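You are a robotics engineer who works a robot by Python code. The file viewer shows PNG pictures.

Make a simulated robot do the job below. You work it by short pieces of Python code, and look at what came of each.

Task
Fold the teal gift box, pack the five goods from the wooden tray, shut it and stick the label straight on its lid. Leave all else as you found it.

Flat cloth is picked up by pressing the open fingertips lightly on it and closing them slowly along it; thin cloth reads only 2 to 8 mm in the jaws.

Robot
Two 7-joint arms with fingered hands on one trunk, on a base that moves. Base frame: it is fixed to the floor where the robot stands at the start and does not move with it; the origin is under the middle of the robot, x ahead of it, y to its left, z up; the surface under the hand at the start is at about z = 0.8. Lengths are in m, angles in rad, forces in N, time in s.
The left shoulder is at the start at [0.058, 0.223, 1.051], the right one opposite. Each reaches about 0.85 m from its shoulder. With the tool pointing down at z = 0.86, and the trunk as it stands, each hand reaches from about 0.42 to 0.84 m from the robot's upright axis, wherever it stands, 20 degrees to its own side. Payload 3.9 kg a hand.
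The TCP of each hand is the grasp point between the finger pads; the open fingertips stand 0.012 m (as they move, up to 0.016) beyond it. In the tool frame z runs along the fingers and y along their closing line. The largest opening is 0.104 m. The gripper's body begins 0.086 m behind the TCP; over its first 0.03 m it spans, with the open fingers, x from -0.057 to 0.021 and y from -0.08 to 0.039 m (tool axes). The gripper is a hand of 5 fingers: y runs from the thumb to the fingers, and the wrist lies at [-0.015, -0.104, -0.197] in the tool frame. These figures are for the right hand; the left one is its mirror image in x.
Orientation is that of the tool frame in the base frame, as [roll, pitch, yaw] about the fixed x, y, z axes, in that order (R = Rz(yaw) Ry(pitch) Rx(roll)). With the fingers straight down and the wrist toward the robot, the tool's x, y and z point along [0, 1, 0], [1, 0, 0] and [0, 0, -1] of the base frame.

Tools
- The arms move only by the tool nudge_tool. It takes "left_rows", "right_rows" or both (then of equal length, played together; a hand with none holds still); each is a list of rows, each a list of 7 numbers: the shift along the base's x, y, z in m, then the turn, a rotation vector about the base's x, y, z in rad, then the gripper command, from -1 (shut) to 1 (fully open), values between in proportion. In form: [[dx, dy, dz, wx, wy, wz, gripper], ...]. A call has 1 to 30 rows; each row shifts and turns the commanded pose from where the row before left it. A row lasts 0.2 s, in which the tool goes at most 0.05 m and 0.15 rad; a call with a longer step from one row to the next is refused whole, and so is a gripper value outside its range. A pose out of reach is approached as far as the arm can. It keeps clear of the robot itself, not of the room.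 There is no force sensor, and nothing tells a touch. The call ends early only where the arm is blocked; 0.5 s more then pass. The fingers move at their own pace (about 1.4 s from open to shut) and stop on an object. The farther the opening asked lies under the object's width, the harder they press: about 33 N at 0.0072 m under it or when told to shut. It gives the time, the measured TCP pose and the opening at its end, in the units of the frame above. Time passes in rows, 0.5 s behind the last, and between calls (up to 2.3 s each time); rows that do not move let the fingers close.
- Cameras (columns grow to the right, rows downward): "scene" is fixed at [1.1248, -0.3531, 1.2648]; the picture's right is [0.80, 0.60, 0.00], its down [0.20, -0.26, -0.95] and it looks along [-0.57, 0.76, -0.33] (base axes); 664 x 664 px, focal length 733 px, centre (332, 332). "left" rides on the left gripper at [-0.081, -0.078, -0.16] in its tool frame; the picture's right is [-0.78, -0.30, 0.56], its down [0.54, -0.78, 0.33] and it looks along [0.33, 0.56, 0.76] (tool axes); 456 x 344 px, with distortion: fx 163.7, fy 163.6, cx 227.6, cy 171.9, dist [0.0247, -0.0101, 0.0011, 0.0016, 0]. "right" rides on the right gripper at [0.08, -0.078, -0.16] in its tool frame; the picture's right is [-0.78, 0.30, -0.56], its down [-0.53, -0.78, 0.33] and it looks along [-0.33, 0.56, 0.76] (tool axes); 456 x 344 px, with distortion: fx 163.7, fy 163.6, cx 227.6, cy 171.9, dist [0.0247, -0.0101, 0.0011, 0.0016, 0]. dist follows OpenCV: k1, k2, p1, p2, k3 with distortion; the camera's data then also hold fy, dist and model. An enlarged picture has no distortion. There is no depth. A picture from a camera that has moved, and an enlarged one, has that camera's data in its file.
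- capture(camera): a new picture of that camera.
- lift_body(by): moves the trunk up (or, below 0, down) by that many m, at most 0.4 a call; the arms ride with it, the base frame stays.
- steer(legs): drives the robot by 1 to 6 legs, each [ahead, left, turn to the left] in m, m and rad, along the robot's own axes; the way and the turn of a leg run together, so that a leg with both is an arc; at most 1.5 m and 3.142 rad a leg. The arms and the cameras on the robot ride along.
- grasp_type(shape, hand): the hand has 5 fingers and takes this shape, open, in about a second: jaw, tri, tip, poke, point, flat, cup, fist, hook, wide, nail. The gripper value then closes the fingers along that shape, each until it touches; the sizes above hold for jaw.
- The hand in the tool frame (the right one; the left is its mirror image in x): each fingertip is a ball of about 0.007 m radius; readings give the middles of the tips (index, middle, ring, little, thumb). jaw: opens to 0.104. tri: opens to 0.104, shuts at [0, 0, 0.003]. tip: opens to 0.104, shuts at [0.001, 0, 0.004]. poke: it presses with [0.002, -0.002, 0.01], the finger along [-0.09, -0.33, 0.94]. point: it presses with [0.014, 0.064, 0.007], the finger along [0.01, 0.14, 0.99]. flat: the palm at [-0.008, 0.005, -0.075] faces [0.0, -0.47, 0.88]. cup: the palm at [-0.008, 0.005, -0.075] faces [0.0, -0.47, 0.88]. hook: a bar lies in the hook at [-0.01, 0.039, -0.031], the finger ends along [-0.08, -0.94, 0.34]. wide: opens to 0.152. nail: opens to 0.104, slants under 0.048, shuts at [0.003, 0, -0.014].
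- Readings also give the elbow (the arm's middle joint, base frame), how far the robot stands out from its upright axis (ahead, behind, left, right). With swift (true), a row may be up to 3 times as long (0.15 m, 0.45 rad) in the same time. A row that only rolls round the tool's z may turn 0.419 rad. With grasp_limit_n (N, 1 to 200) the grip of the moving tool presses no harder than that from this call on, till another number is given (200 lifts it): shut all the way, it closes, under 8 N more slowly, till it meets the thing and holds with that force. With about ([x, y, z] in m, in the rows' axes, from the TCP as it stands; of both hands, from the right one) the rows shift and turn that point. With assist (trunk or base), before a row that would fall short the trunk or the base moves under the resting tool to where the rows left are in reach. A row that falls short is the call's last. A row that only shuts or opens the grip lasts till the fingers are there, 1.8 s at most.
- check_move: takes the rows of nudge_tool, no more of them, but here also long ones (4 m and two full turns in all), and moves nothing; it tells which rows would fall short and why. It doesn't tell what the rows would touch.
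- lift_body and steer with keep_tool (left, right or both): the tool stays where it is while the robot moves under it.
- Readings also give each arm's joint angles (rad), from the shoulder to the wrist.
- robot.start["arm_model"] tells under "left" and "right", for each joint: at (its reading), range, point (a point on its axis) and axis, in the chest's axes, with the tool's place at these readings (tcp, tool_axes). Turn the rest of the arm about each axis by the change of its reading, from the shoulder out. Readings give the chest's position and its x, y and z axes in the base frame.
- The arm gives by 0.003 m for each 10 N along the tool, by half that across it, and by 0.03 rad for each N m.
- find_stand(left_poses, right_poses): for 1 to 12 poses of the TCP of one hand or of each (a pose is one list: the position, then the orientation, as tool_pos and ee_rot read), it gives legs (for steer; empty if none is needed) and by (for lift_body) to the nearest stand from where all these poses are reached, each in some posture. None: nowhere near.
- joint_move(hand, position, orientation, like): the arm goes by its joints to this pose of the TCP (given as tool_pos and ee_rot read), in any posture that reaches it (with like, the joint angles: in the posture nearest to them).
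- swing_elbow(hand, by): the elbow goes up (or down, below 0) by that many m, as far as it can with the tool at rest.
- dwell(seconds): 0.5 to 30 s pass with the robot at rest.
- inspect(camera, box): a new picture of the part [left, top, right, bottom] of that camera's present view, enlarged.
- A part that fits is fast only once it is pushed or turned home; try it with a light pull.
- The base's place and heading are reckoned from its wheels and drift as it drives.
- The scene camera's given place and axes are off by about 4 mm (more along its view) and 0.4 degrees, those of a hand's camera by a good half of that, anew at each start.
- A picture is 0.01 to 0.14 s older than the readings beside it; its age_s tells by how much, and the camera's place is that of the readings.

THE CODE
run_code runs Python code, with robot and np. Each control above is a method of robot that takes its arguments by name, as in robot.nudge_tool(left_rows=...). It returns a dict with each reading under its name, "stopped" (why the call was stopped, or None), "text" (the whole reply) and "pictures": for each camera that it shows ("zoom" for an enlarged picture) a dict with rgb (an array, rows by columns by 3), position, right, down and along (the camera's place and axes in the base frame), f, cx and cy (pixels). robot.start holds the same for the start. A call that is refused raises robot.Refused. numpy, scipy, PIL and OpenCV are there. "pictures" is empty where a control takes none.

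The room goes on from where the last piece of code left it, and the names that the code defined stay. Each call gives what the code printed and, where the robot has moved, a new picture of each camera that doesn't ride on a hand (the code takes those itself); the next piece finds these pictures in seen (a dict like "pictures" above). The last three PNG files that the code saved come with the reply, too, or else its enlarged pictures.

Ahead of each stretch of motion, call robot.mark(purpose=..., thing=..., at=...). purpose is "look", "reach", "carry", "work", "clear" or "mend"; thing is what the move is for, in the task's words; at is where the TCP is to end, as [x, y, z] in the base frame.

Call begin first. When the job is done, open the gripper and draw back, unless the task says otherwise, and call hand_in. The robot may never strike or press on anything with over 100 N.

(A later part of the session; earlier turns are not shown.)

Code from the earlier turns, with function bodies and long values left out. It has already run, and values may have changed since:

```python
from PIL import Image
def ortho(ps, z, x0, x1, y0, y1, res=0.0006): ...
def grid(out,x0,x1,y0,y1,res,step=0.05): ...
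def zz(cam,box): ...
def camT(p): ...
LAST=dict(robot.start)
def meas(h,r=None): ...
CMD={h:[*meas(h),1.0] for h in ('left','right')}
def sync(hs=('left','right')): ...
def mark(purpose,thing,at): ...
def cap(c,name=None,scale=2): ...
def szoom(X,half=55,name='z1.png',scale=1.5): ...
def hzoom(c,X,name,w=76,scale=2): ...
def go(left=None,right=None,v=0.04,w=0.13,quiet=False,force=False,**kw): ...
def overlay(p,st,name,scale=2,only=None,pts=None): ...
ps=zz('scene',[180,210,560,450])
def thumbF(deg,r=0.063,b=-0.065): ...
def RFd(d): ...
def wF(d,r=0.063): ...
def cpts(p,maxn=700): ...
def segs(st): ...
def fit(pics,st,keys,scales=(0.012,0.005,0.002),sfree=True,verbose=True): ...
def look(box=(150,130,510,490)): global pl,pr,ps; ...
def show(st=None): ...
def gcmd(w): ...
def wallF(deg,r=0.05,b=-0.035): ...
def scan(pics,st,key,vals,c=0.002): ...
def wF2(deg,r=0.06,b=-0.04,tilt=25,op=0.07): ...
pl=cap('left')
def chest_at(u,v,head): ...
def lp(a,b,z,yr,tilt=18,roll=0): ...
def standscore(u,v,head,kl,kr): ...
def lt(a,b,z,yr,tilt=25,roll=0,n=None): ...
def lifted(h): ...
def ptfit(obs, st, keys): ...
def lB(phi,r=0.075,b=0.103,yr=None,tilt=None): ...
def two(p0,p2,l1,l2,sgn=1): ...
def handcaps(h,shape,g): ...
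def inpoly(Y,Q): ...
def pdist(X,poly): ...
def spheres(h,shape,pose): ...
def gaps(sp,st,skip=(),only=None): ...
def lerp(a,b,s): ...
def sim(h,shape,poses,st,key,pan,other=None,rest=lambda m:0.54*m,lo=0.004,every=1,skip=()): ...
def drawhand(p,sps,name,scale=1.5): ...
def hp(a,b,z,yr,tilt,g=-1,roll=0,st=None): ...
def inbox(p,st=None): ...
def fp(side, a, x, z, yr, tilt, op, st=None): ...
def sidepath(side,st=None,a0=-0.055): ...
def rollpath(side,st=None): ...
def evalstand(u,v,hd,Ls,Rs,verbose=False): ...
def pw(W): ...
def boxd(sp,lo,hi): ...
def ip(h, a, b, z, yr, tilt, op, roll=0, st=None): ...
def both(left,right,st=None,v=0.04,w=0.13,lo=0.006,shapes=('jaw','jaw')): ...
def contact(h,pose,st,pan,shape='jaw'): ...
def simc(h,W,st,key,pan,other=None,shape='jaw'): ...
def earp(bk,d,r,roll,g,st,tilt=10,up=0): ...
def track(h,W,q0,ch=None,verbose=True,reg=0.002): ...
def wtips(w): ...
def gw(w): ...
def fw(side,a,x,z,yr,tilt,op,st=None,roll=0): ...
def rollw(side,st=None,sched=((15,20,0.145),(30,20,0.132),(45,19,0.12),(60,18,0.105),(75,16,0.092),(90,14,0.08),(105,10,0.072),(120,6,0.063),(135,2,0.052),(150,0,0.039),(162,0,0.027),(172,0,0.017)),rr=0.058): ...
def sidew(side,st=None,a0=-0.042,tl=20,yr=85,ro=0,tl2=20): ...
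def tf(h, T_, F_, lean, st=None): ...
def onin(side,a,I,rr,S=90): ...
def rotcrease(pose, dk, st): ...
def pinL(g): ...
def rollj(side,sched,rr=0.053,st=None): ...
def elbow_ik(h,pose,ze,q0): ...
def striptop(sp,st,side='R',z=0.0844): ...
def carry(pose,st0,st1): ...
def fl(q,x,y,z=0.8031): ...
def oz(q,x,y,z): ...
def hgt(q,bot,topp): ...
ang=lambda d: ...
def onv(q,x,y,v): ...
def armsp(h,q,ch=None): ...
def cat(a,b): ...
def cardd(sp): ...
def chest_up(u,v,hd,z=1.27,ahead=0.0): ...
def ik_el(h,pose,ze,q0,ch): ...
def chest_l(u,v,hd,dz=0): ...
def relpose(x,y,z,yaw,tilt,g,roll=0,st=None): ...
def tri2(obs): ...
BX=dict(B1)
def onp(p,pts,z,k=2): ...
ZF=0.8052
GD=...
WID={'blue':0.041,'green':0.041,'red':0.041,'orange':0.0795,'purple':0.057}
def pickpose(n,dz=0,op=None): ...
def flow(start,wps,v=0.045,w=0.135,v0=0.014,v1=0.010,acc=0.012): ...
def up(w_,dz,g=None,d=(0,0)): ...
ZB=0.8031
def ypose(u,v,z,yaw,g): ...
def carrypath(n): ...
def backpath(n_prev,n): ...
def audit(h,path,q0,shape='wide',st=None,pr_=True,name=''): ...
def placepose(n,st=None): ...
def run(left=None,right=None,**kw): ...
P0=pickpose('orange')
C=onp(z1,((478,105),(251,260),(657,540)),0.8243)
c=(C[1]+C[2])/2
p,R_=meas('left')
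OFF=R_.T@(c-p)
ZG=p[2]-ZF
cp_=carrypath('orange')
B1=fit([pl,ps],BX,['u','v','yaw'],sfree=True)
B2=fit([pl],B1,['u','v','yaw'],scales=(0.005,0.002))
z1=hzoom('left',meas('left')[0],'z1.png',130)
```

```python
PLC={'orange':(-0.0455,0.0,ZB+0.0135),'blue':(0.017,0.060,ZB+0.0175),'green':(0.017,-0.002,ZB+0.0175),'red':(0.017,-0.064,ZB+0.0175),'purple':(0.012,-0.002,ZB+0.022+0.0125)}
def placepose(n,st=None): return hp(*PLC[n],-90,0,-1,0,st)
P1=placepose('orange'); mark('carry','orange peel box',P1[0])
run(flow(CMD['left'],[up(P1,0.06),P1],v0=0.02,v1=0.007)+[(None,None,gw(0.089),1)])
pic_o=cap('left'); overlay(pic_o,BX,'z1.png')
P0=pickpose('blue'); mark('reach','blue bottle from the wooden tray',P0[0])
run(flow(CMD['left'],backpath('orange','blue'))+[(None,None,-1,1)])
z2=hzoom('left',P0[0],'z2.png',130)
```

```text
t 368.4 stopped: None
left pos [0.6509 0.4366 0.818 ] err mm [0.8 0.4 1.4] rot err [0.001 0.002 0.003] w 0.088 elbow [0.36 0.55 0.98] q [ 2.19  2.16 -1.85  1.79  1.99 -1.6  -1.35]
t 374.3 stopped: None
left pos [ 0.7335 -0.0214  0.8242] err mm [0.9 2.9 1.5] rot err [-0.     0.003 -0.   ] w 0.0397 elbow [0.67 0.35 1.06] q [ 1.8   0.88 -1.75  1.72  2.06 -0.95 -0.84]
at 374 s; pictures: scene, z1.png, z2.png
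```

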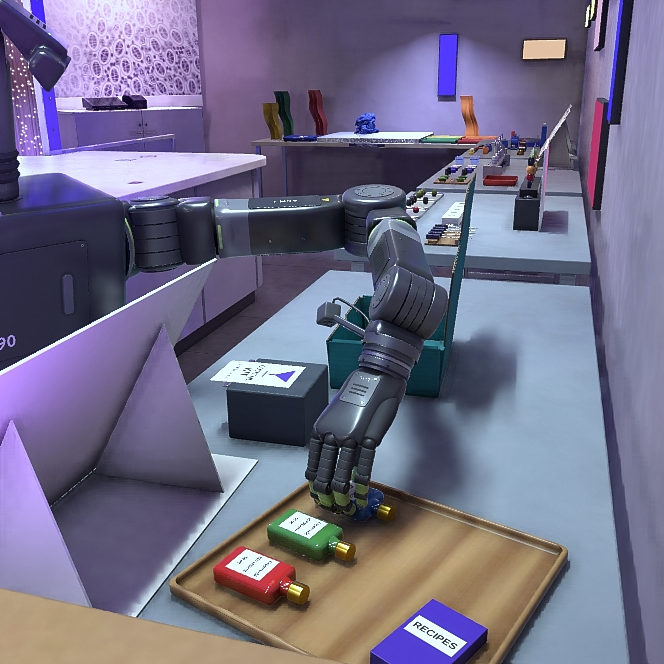

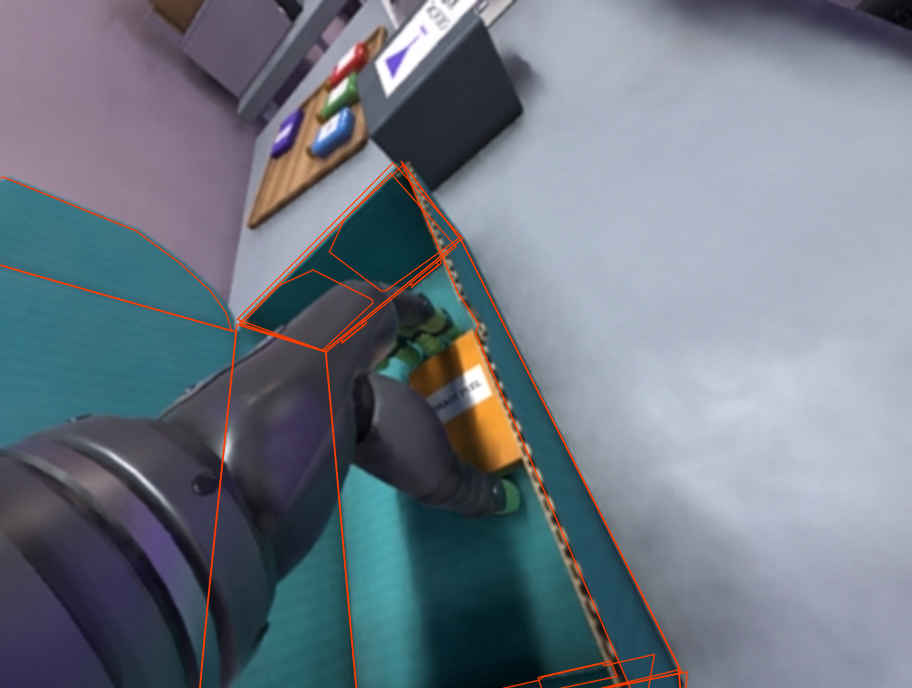

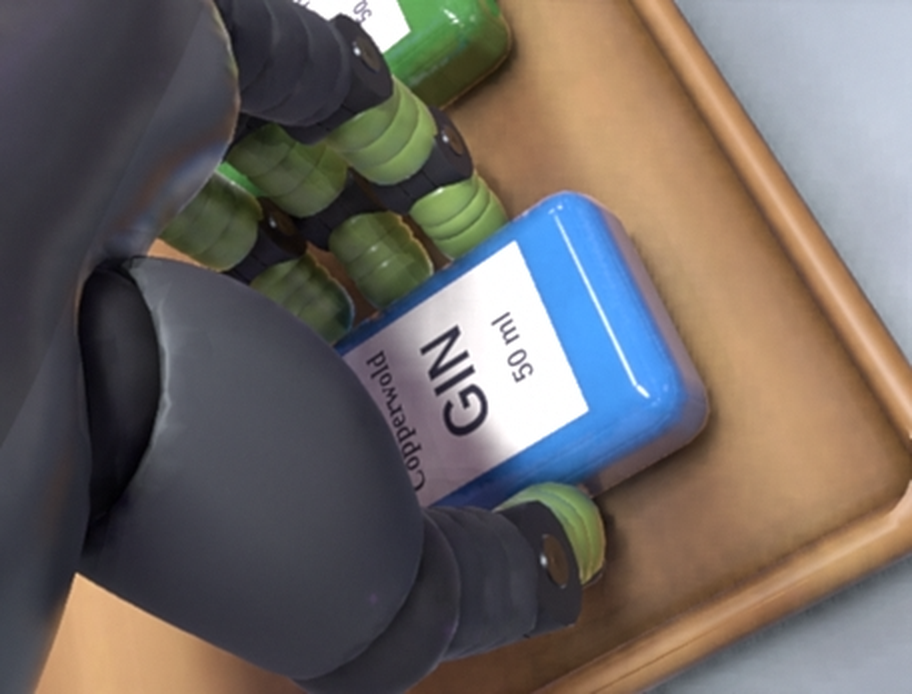

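```python
def bottle_off(z,c1,c2):
    C=onp(z,(c1,c2),0.827); p,R_=meas('left'); d=C[1]-C[0]; ax=np.array([d[1],-d[0],0]); ax/=np.linalg.norm(ax); ax*=np.sign(ax@R_[:,0]); c=C.mean(0)+0.02*ax
    o=R_.T@(c-p); a=R_.T@ax; print('label centre in tool',o.round(4),'skew',round(np.degrees(np.arctan2(a[1],a[0])),1),'TCP above bottom',round(p[2]-ZF,4)); return o,p[2]-ZF
o,zg=bottle_off(z2,(517,241),(588,409))
PLC['blue']=(0.019-o[0],0.060,ZB+zg-0.0005)
cp_=carrypath('blue'); mark('carry','blue bottle',cp_[-1][0])
run(flow(CMD['left'],cp_,v1=0.007))
pic=cap('left'); B2=fit([pic],BX,['u','v','yaw'],scales=(0.005,0.002)); overlay(pic,BX,'z1.png'); z2=szoom(cp_[-1][0]+[0,0,0.03],70,'z2.png')
```

```text
label centre in tool [ 0.0009 -0.0034 -0.0028] skew -0.7 TCP above bottom 0.019
t 378.4 stopped: None
left pos [0.7079 0.5039 0.822 ] err mm [-1.3  3.2  0.4] rot err [-0.007 -0.001  0.001] w 0.0398 elbow [0.42 0.55 1.01] q [ 2.13  1.95 -1.87  1.36  2.06 -1.64 -1.59]
{'u': 0.6967, 'v': 0.4419, 'yaw': 3.0} inliers [0.51] scene off [0. 0. 0.]
at 378 s; pictures: scene, z1.png, z2.png
```

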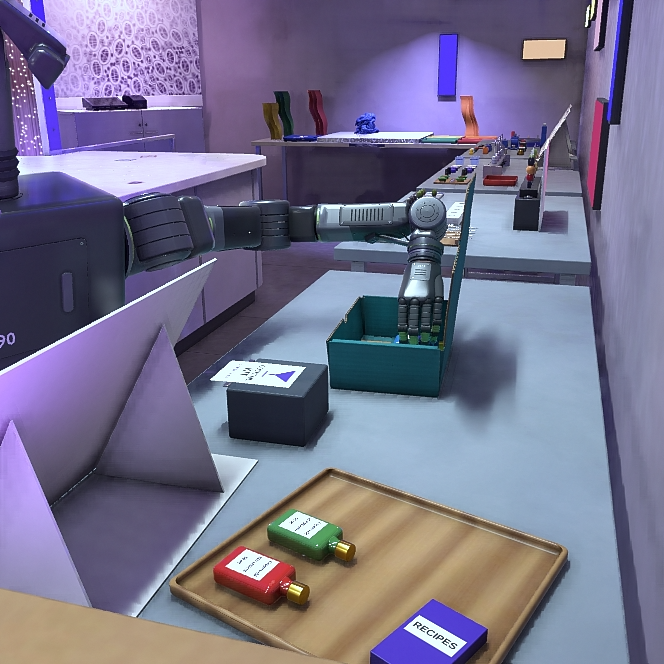

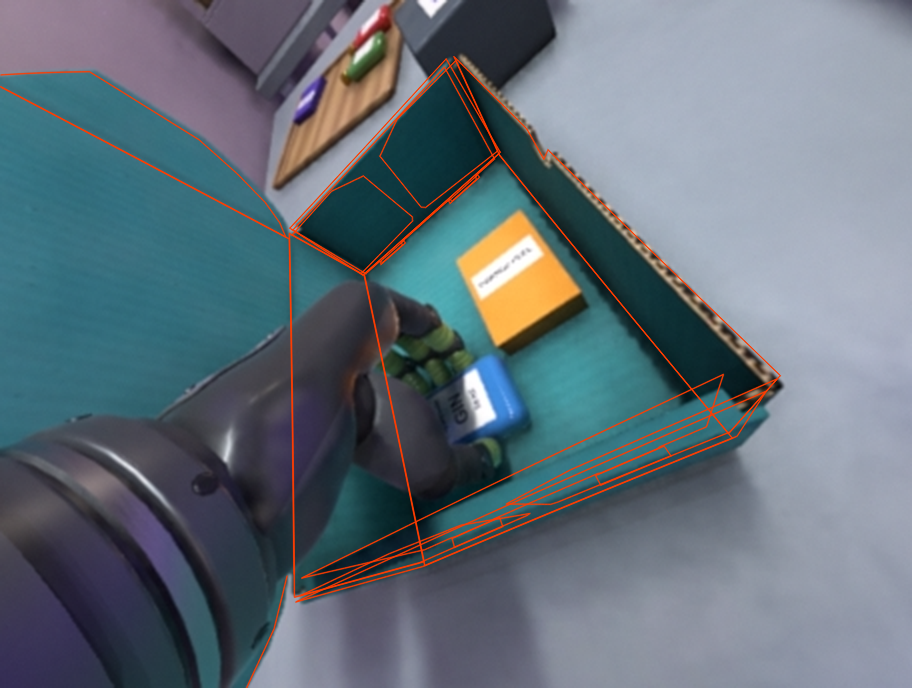

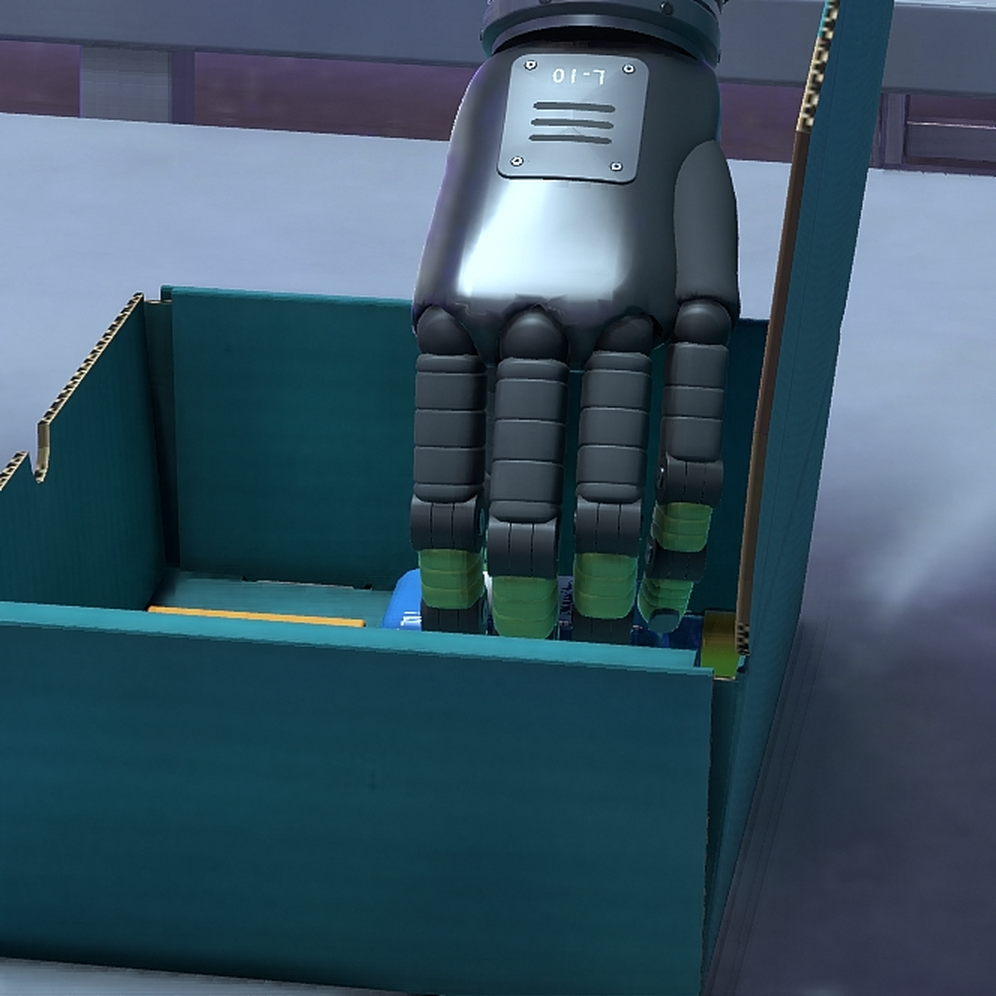

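```python
BX.update(u=0.696,v=0.441,yaw=3.8)
def release_and_pick(prev,n):
    P0=pickpose(n); g0=gw(WID[prev]+0.009); mark('reach',n+(' bottle' if WID[n]<0.05 else ' recipes box')+' from the wooden tray',P0[0])
    st=(CMD['left'][0],CMD['left'][1],g0); bp=backpath(prev,n); bp[0]=up(st,0.06)
    run([(None,None,g0,1)]+flow(st,bp)+[(None,None,-1,1)])
    return hzoom('left',P0[0],'z2.png',130)
z2=release_and_pick('blue','green')
```

```text
t 385.2 stopped: None
left pos [ 0.7081 -0.0984  0.8249] err mm [0.  2.  2.2] rot err [-0.004  0.001  0.003] w 0.039 elbow [0.69 0.29 1.07] q [ 1.8   0.69 -1.76  1.69  1.96 -0.85 -0.6 ]
at 385 s; pictures: scene, z2.png
```

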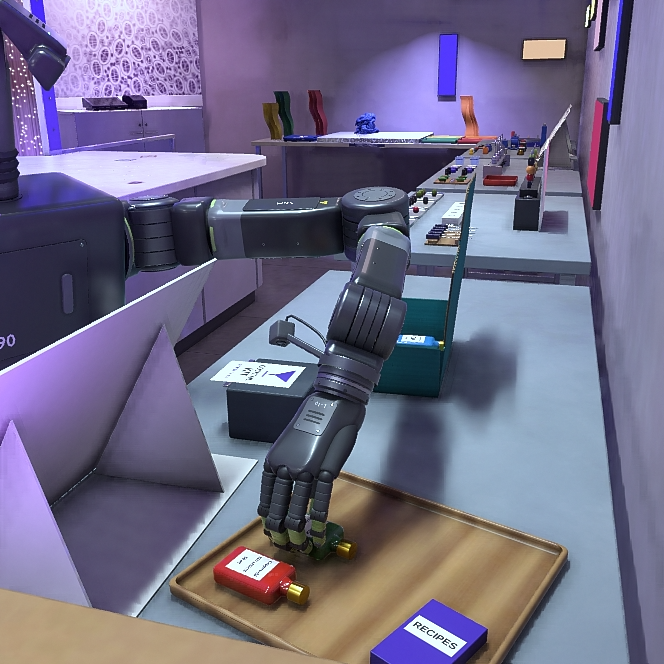

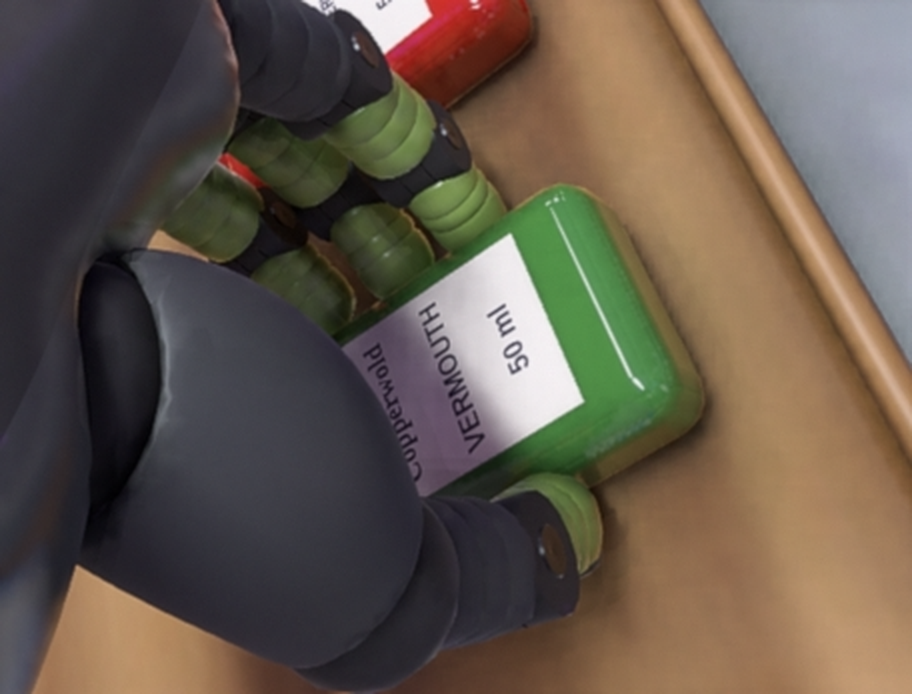

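```python
o,zg=bottle_off(z2,(511,234),(584,401))
PLC['green']=(0.019-o[0],-0.004,ZB+zg-0.001)
cp_=carrypath('green'); mark('carry','green bottle',cp_[-1][0])
run(flow(CMD['left'],cp_,v1=0.007)); print(inbox(meas('left')[0],BX))
pic=cap('left'); B2=fit([pic],BX,['u','v','yaw'],scales=(0.005,0.002)); overlay(pic,BX,'z1.png'); z2=szoom(cp_[-1][0]+[0,0,0.03],70,'z2.png')
```

```text
label centre in tool [ 0.002  -0.0029 -0.0021] skew -1.6 TCP above bottom 0.0197
t 389.9 stopped: None
left pos [0.7123 0.4422 0.8228] err mm [-0.9  4.   1. ] rot err [-0.003  0.004  0.004] w 0.0389 elbow [0.42 0.55 1.01] q [ 2.09  1.95 -1.86  1.58  2.08 -1.52 -1.42]
[1.630e-02 1.000e-04 8.228e-01]
{'u': 0.6998, 'v': 0.4292, 'yaw': 4.4} inliers [0.37] scene off [0. 0. 0.]
at 390 s; pictures: scene, z1.png, z2.png
```

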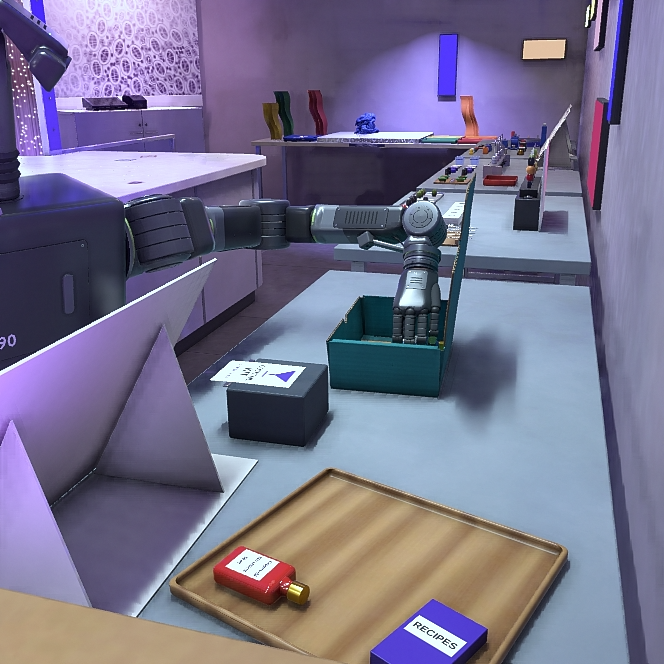

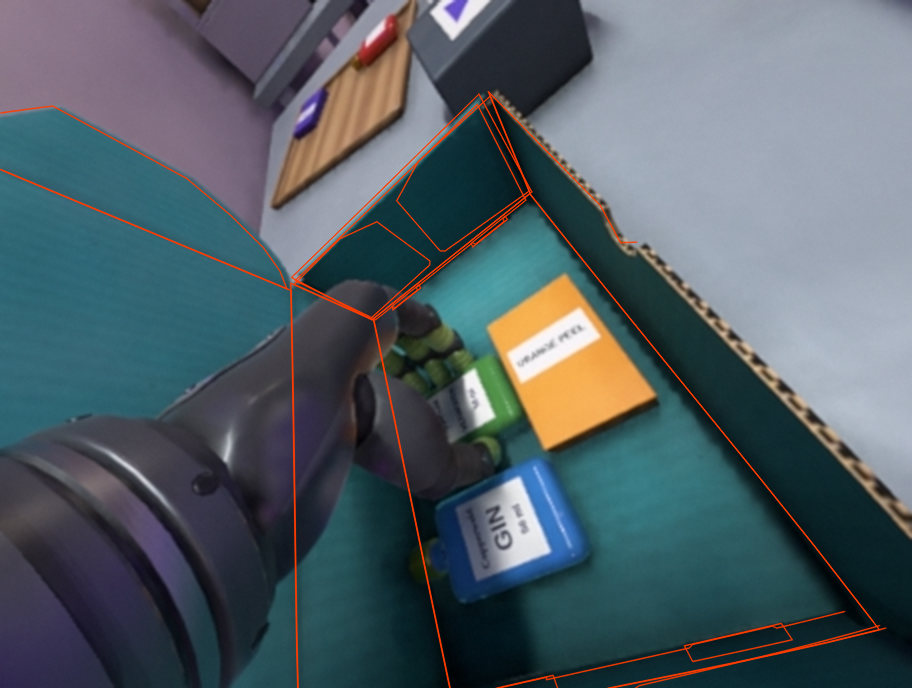

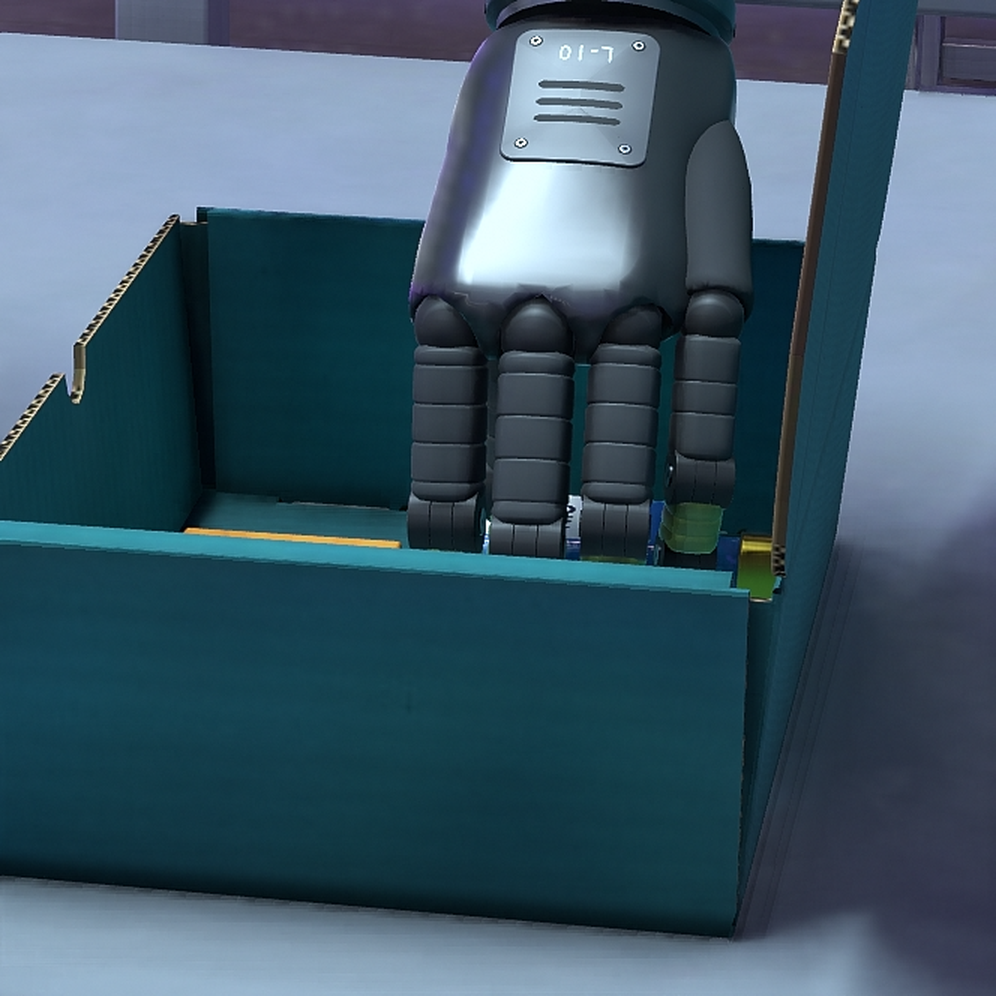

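```python
z2=release_and_pick('green','red')
```

```text
t 397.6 stopped: None
left pos [ 0.6835 -0.1723  0.8243] err mm [0.4 4.2 1.6] rot err [-0.004  0.003  0.001] w 0.0382 elbow [0.7  0.22 1.07] q [ 1.82  0.48 -1.78  1.61  1.87 -0.78 -0.39]
at 398 s; pictures: scene, z2.png
```

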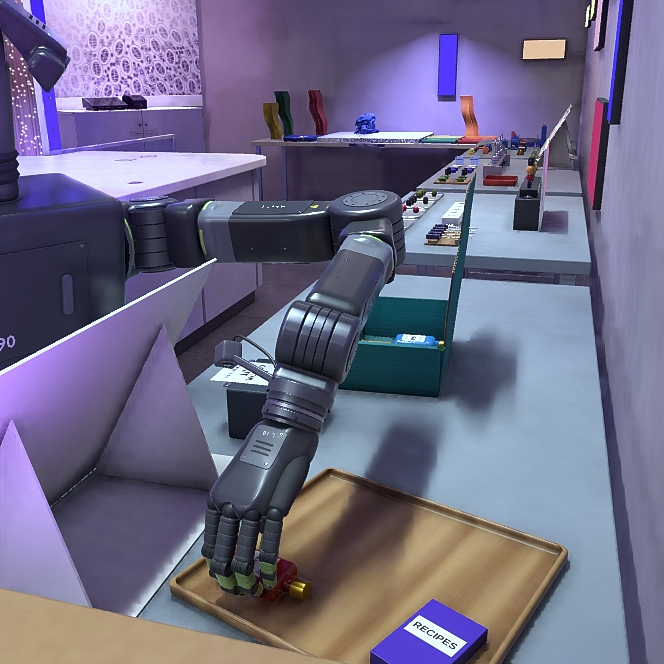

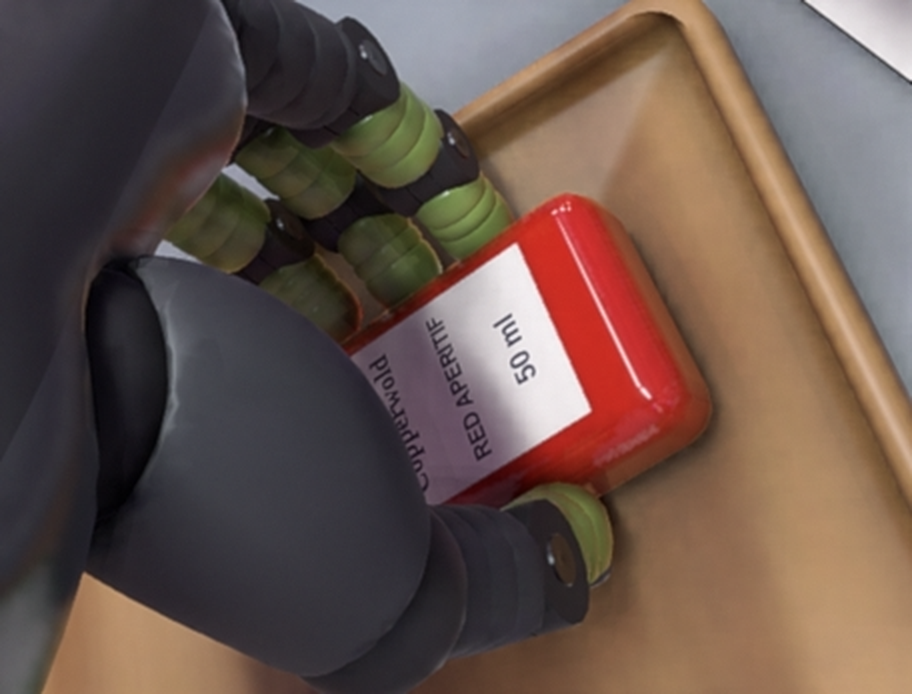

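```python
o,zg=bottle_off(z2,(517,242),(592,412))
PLC['red']=(0.019-o[0],-0.067,ZB+zg-0.0015)
cp_=carrypath('red'); mark('carry','red bottle',cp_[-1][0])
run(flow(CMD['left'],cp_,v1=0.007)); print(inbox(meas('left')[0],BX))
pic=cap('left'); overlay(pic,BX,'z1.png'); z2=szoom(cp_[-1][0]+[0,0,0.03],70,'z2.png')
```

```text
label centre in tool [ 0.0013 -0.0027 -0.0027] skew -1.9 TCP above bottom 0.0191
t 402.0 stopped: None
left pos [0.7186 0.3804 0.8202] err mm [ 0.5  5.  -0.5] rot err [-0.006  0.001  0.001] w 0.0386 elbow [0.43 0.55 1.02] q [ 2.04  1.9  -1.87  1.73  2.1  -1.36 -1.29]
[ 0.0186 -0.062   0.8202]
at 402 s; pictures: scene, z1.png, z2.png
```

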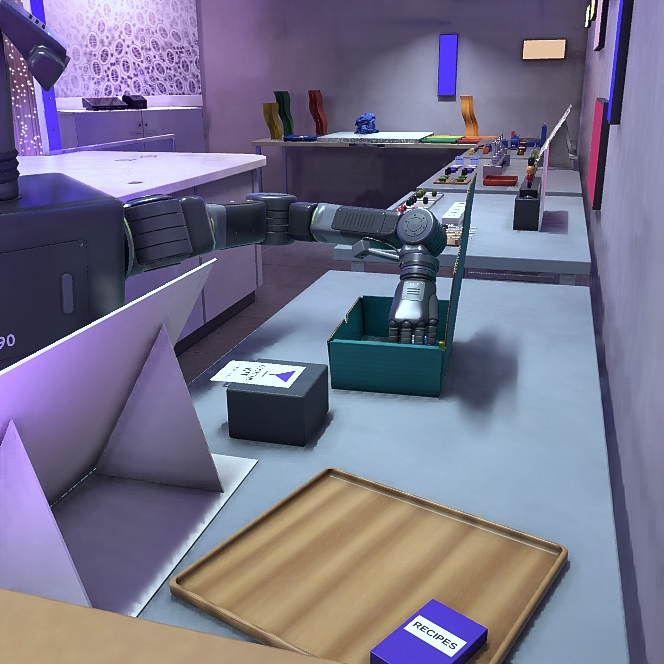

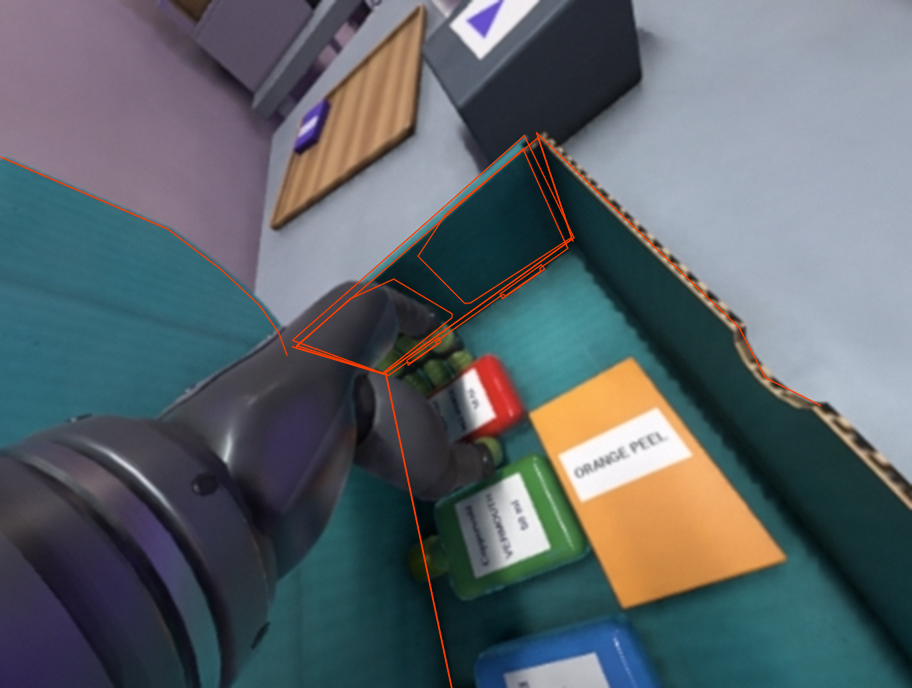

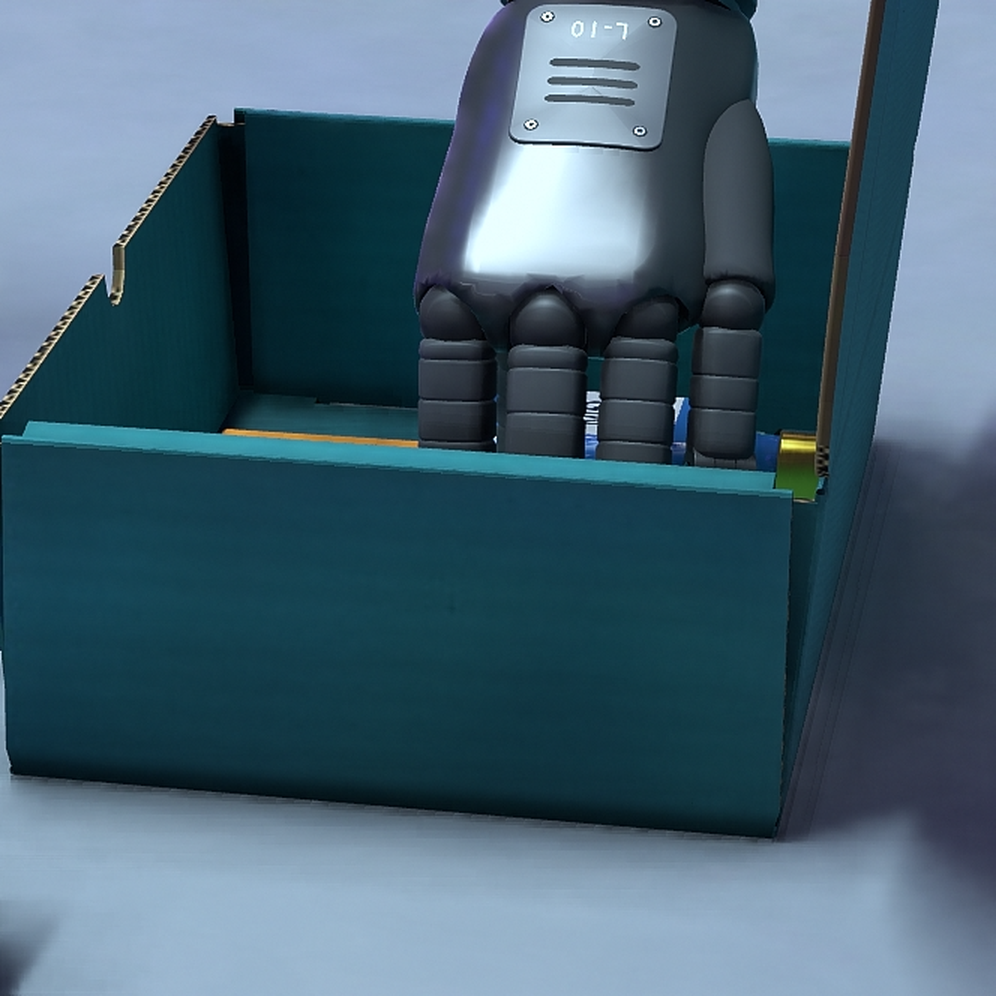

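```python
P0=pickpose('purple',op=0.071); g0=gw(0.049); mark('reach','recipes box from the wooden tray',P0[0])
st=(CMD['left'][0],CMD['left'][1],g0); bp=backpath('red','purple'); bp[0]=up(st,0.06); bp=[(a,b,min(c,P0[2])) for a,b,c in bp[:-2]]+[up(P0,0.04,None,(-0.003,-0.003))]
path=flow(st,bp,v1=0.014); audit('left',path,LAST['left_joint angles'])
run([(None,None,g0,1)]+path)
z1=hzoom('left',P0[0],'z1.png',130)
o=ortho([camT(z1)],0.8185,0.80,0.95,-0.30,-0.14,0.0002); Image.fromarray(grid(o,0.80,0.95,-0.30,-0.14,0.0002,0.01)).save('z2.png')
```

```text
19 rows err 0.000 dq 0.23 [ 1.82  0.16 -1.73  1.06  1.17 -1.11  1.03] elb [0.68 0.12 1.08] {'lid': (13, 'wrist'), 'tuck': (14, 'wrist'), 'earBR': (5, 'f2'), 'outR': (6, 'f2'), 'inR': (-1, 'f2')}
t 407.3 stopped: None
left pos [ 0.8556 -0.2268  0.8569] err mm [-0.8  2.1 -0.8] rot err [-0.001  0.001 -0.001] w 0.0702 elbow [0.68 0.12 1.08] q [ 1.84  0.17 -1.74  1.1   1.18 -1.11  1.06]
at 407 s; pictures: scene, z1.png, z2.png
```

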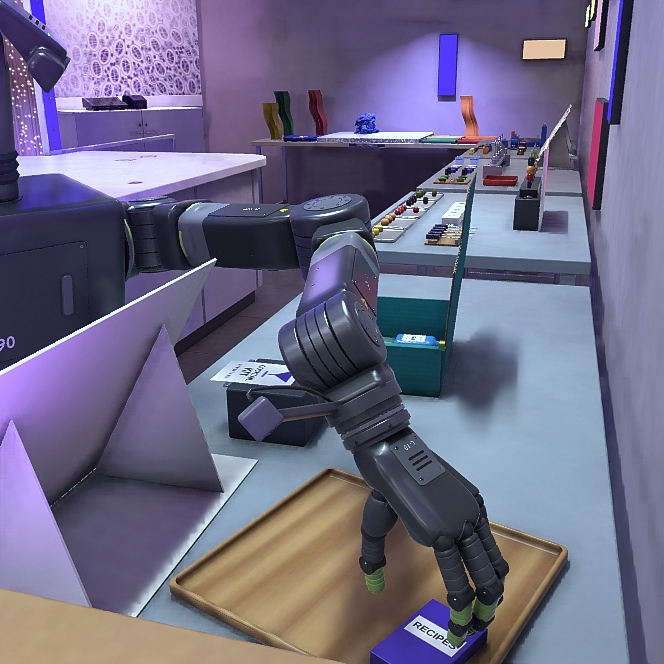

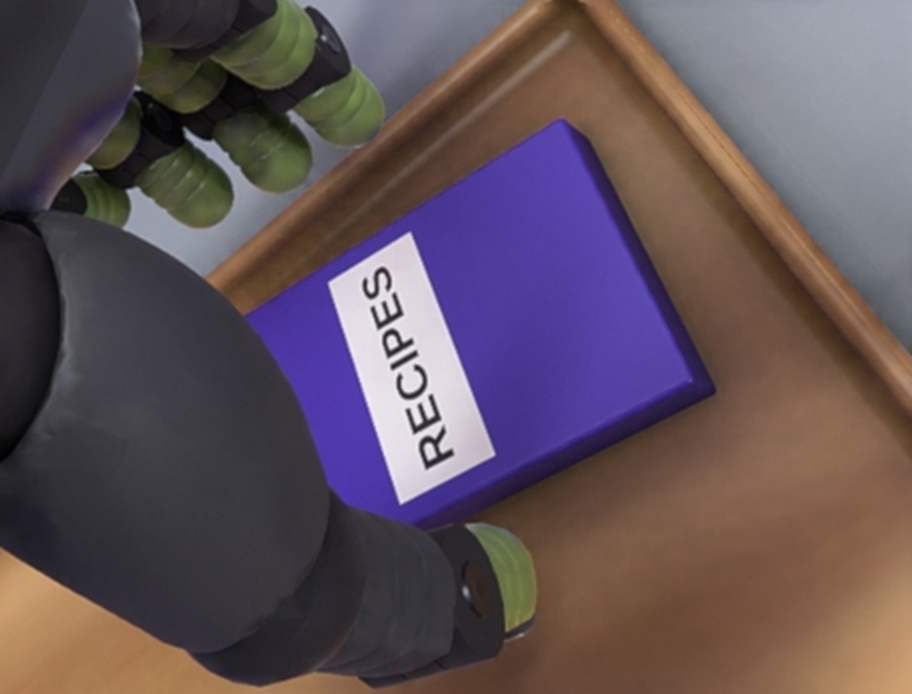

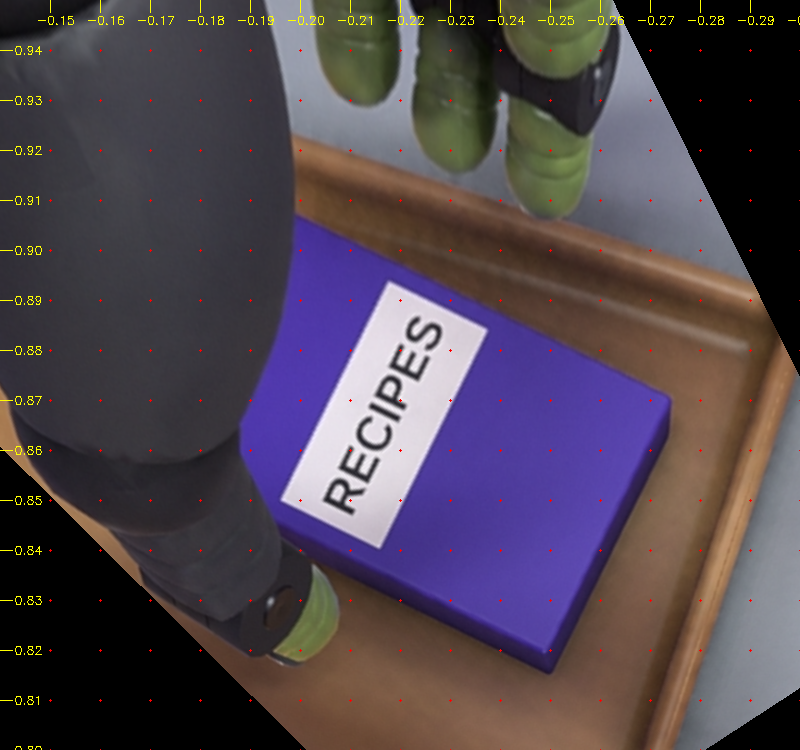

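```python
sync(['left']); GD['purple']=(0.864,-0.222,-26.0)
P0=pickpose('purple',op=0.068); P0=(P0[0]-0.002*P0[1][:,0],P0[1],P0[2])
run(flow(CMD['left'],[up(P0,0.02),P0],v1=0.007)+[(None,None,-1,1)])
z1=hzoom('left',P0[0],'z1.png',130); z2=szoom(P0[0]+[0,0,0.02],80,'z2.png'); print(np.round(LAST['left_fingertips'],4))
```

```text
t 409.4 stopped: None
left pos [ 0.862  -0.2281  0.8175] err mm [ 1.5  1.1 -0.2] rot err [-0.002 -0.003  0.001] w 0.0527 elbow [0.68 0.12 1.06] q [ 1.77  0.16 -1.76  1.06  1.13 -1.05  1.06]
[[-0.0065  0.0325  0.0041]
 [ 0.0113  0.0333  0.0038]
 [ 0.0277  0.0328  0.0009]
 [ 0.0414  0.0319 -0.0112]
 [-0.0011 -0.0351  0.0036]]
at 409 s; pictures: scene, z1.png, z2.png
```

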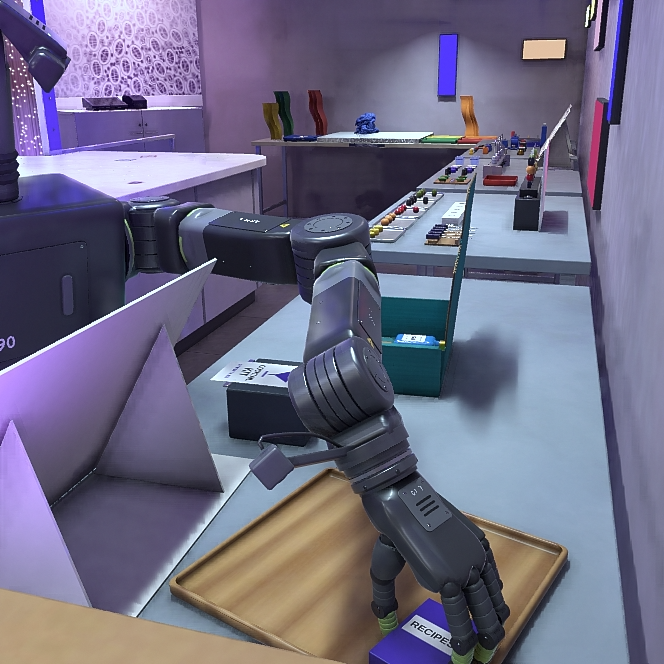

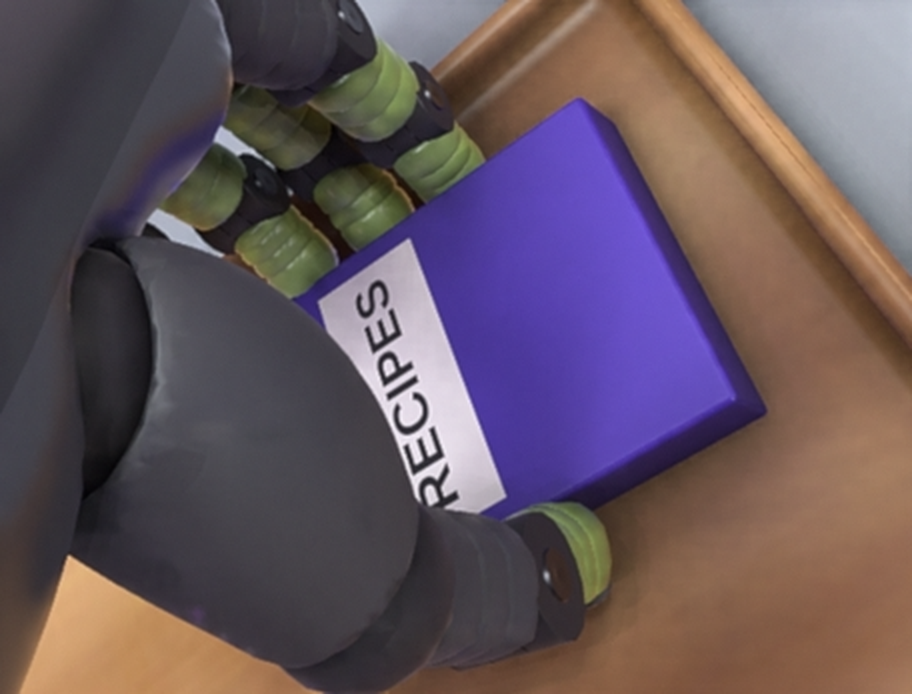

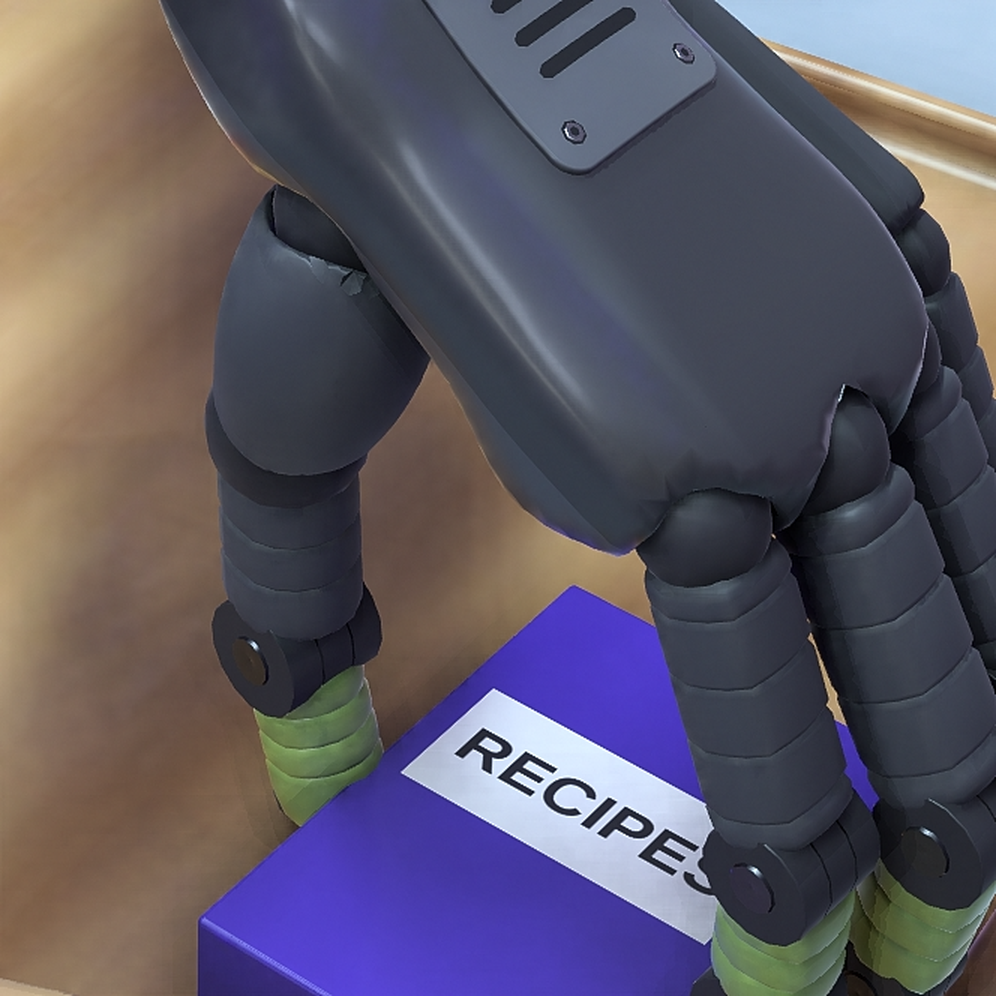

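```python
C=onp(z1,((579,98),(739,398)),0.8187); p,R_=meas('left'); print((R_.T@(C.mean(0)-p)+[0.044,0,0]).round(4))
ps=zz('scene',(230,130,590,490))
PLC['purple']=(0.012,-0.003,ZB+0.022+0.012)
cp_=carrypath('purple'); mark('carry','recipes box',cp_[-1][0])
path=flow(CMD['left'],cp_,v1=0.007); audit('left',[(a,b,gw(0.057)) for a,b,c,d in path],LAST['left_joint angles'])
run(path); print(inbox(meas('left')[0],BX))
pic=cap('left'); overlay(pic,BX,'z1.png'); z2=szoom(cp_[-1][0]+[0,0,0.03],70,'z2.png')
```

```text
[ 0.0046 -0.0012 -0.0012]
 21 rows err 0.000 dq 0.22 [ 2.08  1.96 -1.81  1.58  2.09 -1.55 -1.41] elb [0.41 0.55 1.01] {}
t 414.9 stopped: None
left pos [0.7083 0.4379 0.8373] err mm [ 0.1 -0.9  0.2] rot err [-0.003 -0.     0.003] w 0.0513 elbow [0.41 0.55 1.01] q [ 2.08  1.96 -1.81  1.61  2.08 -1.54 -1.39]
[ 0.012  -0.0039  0.8373]
at 415 s; pictures: scene, z1.png, z2.png
```

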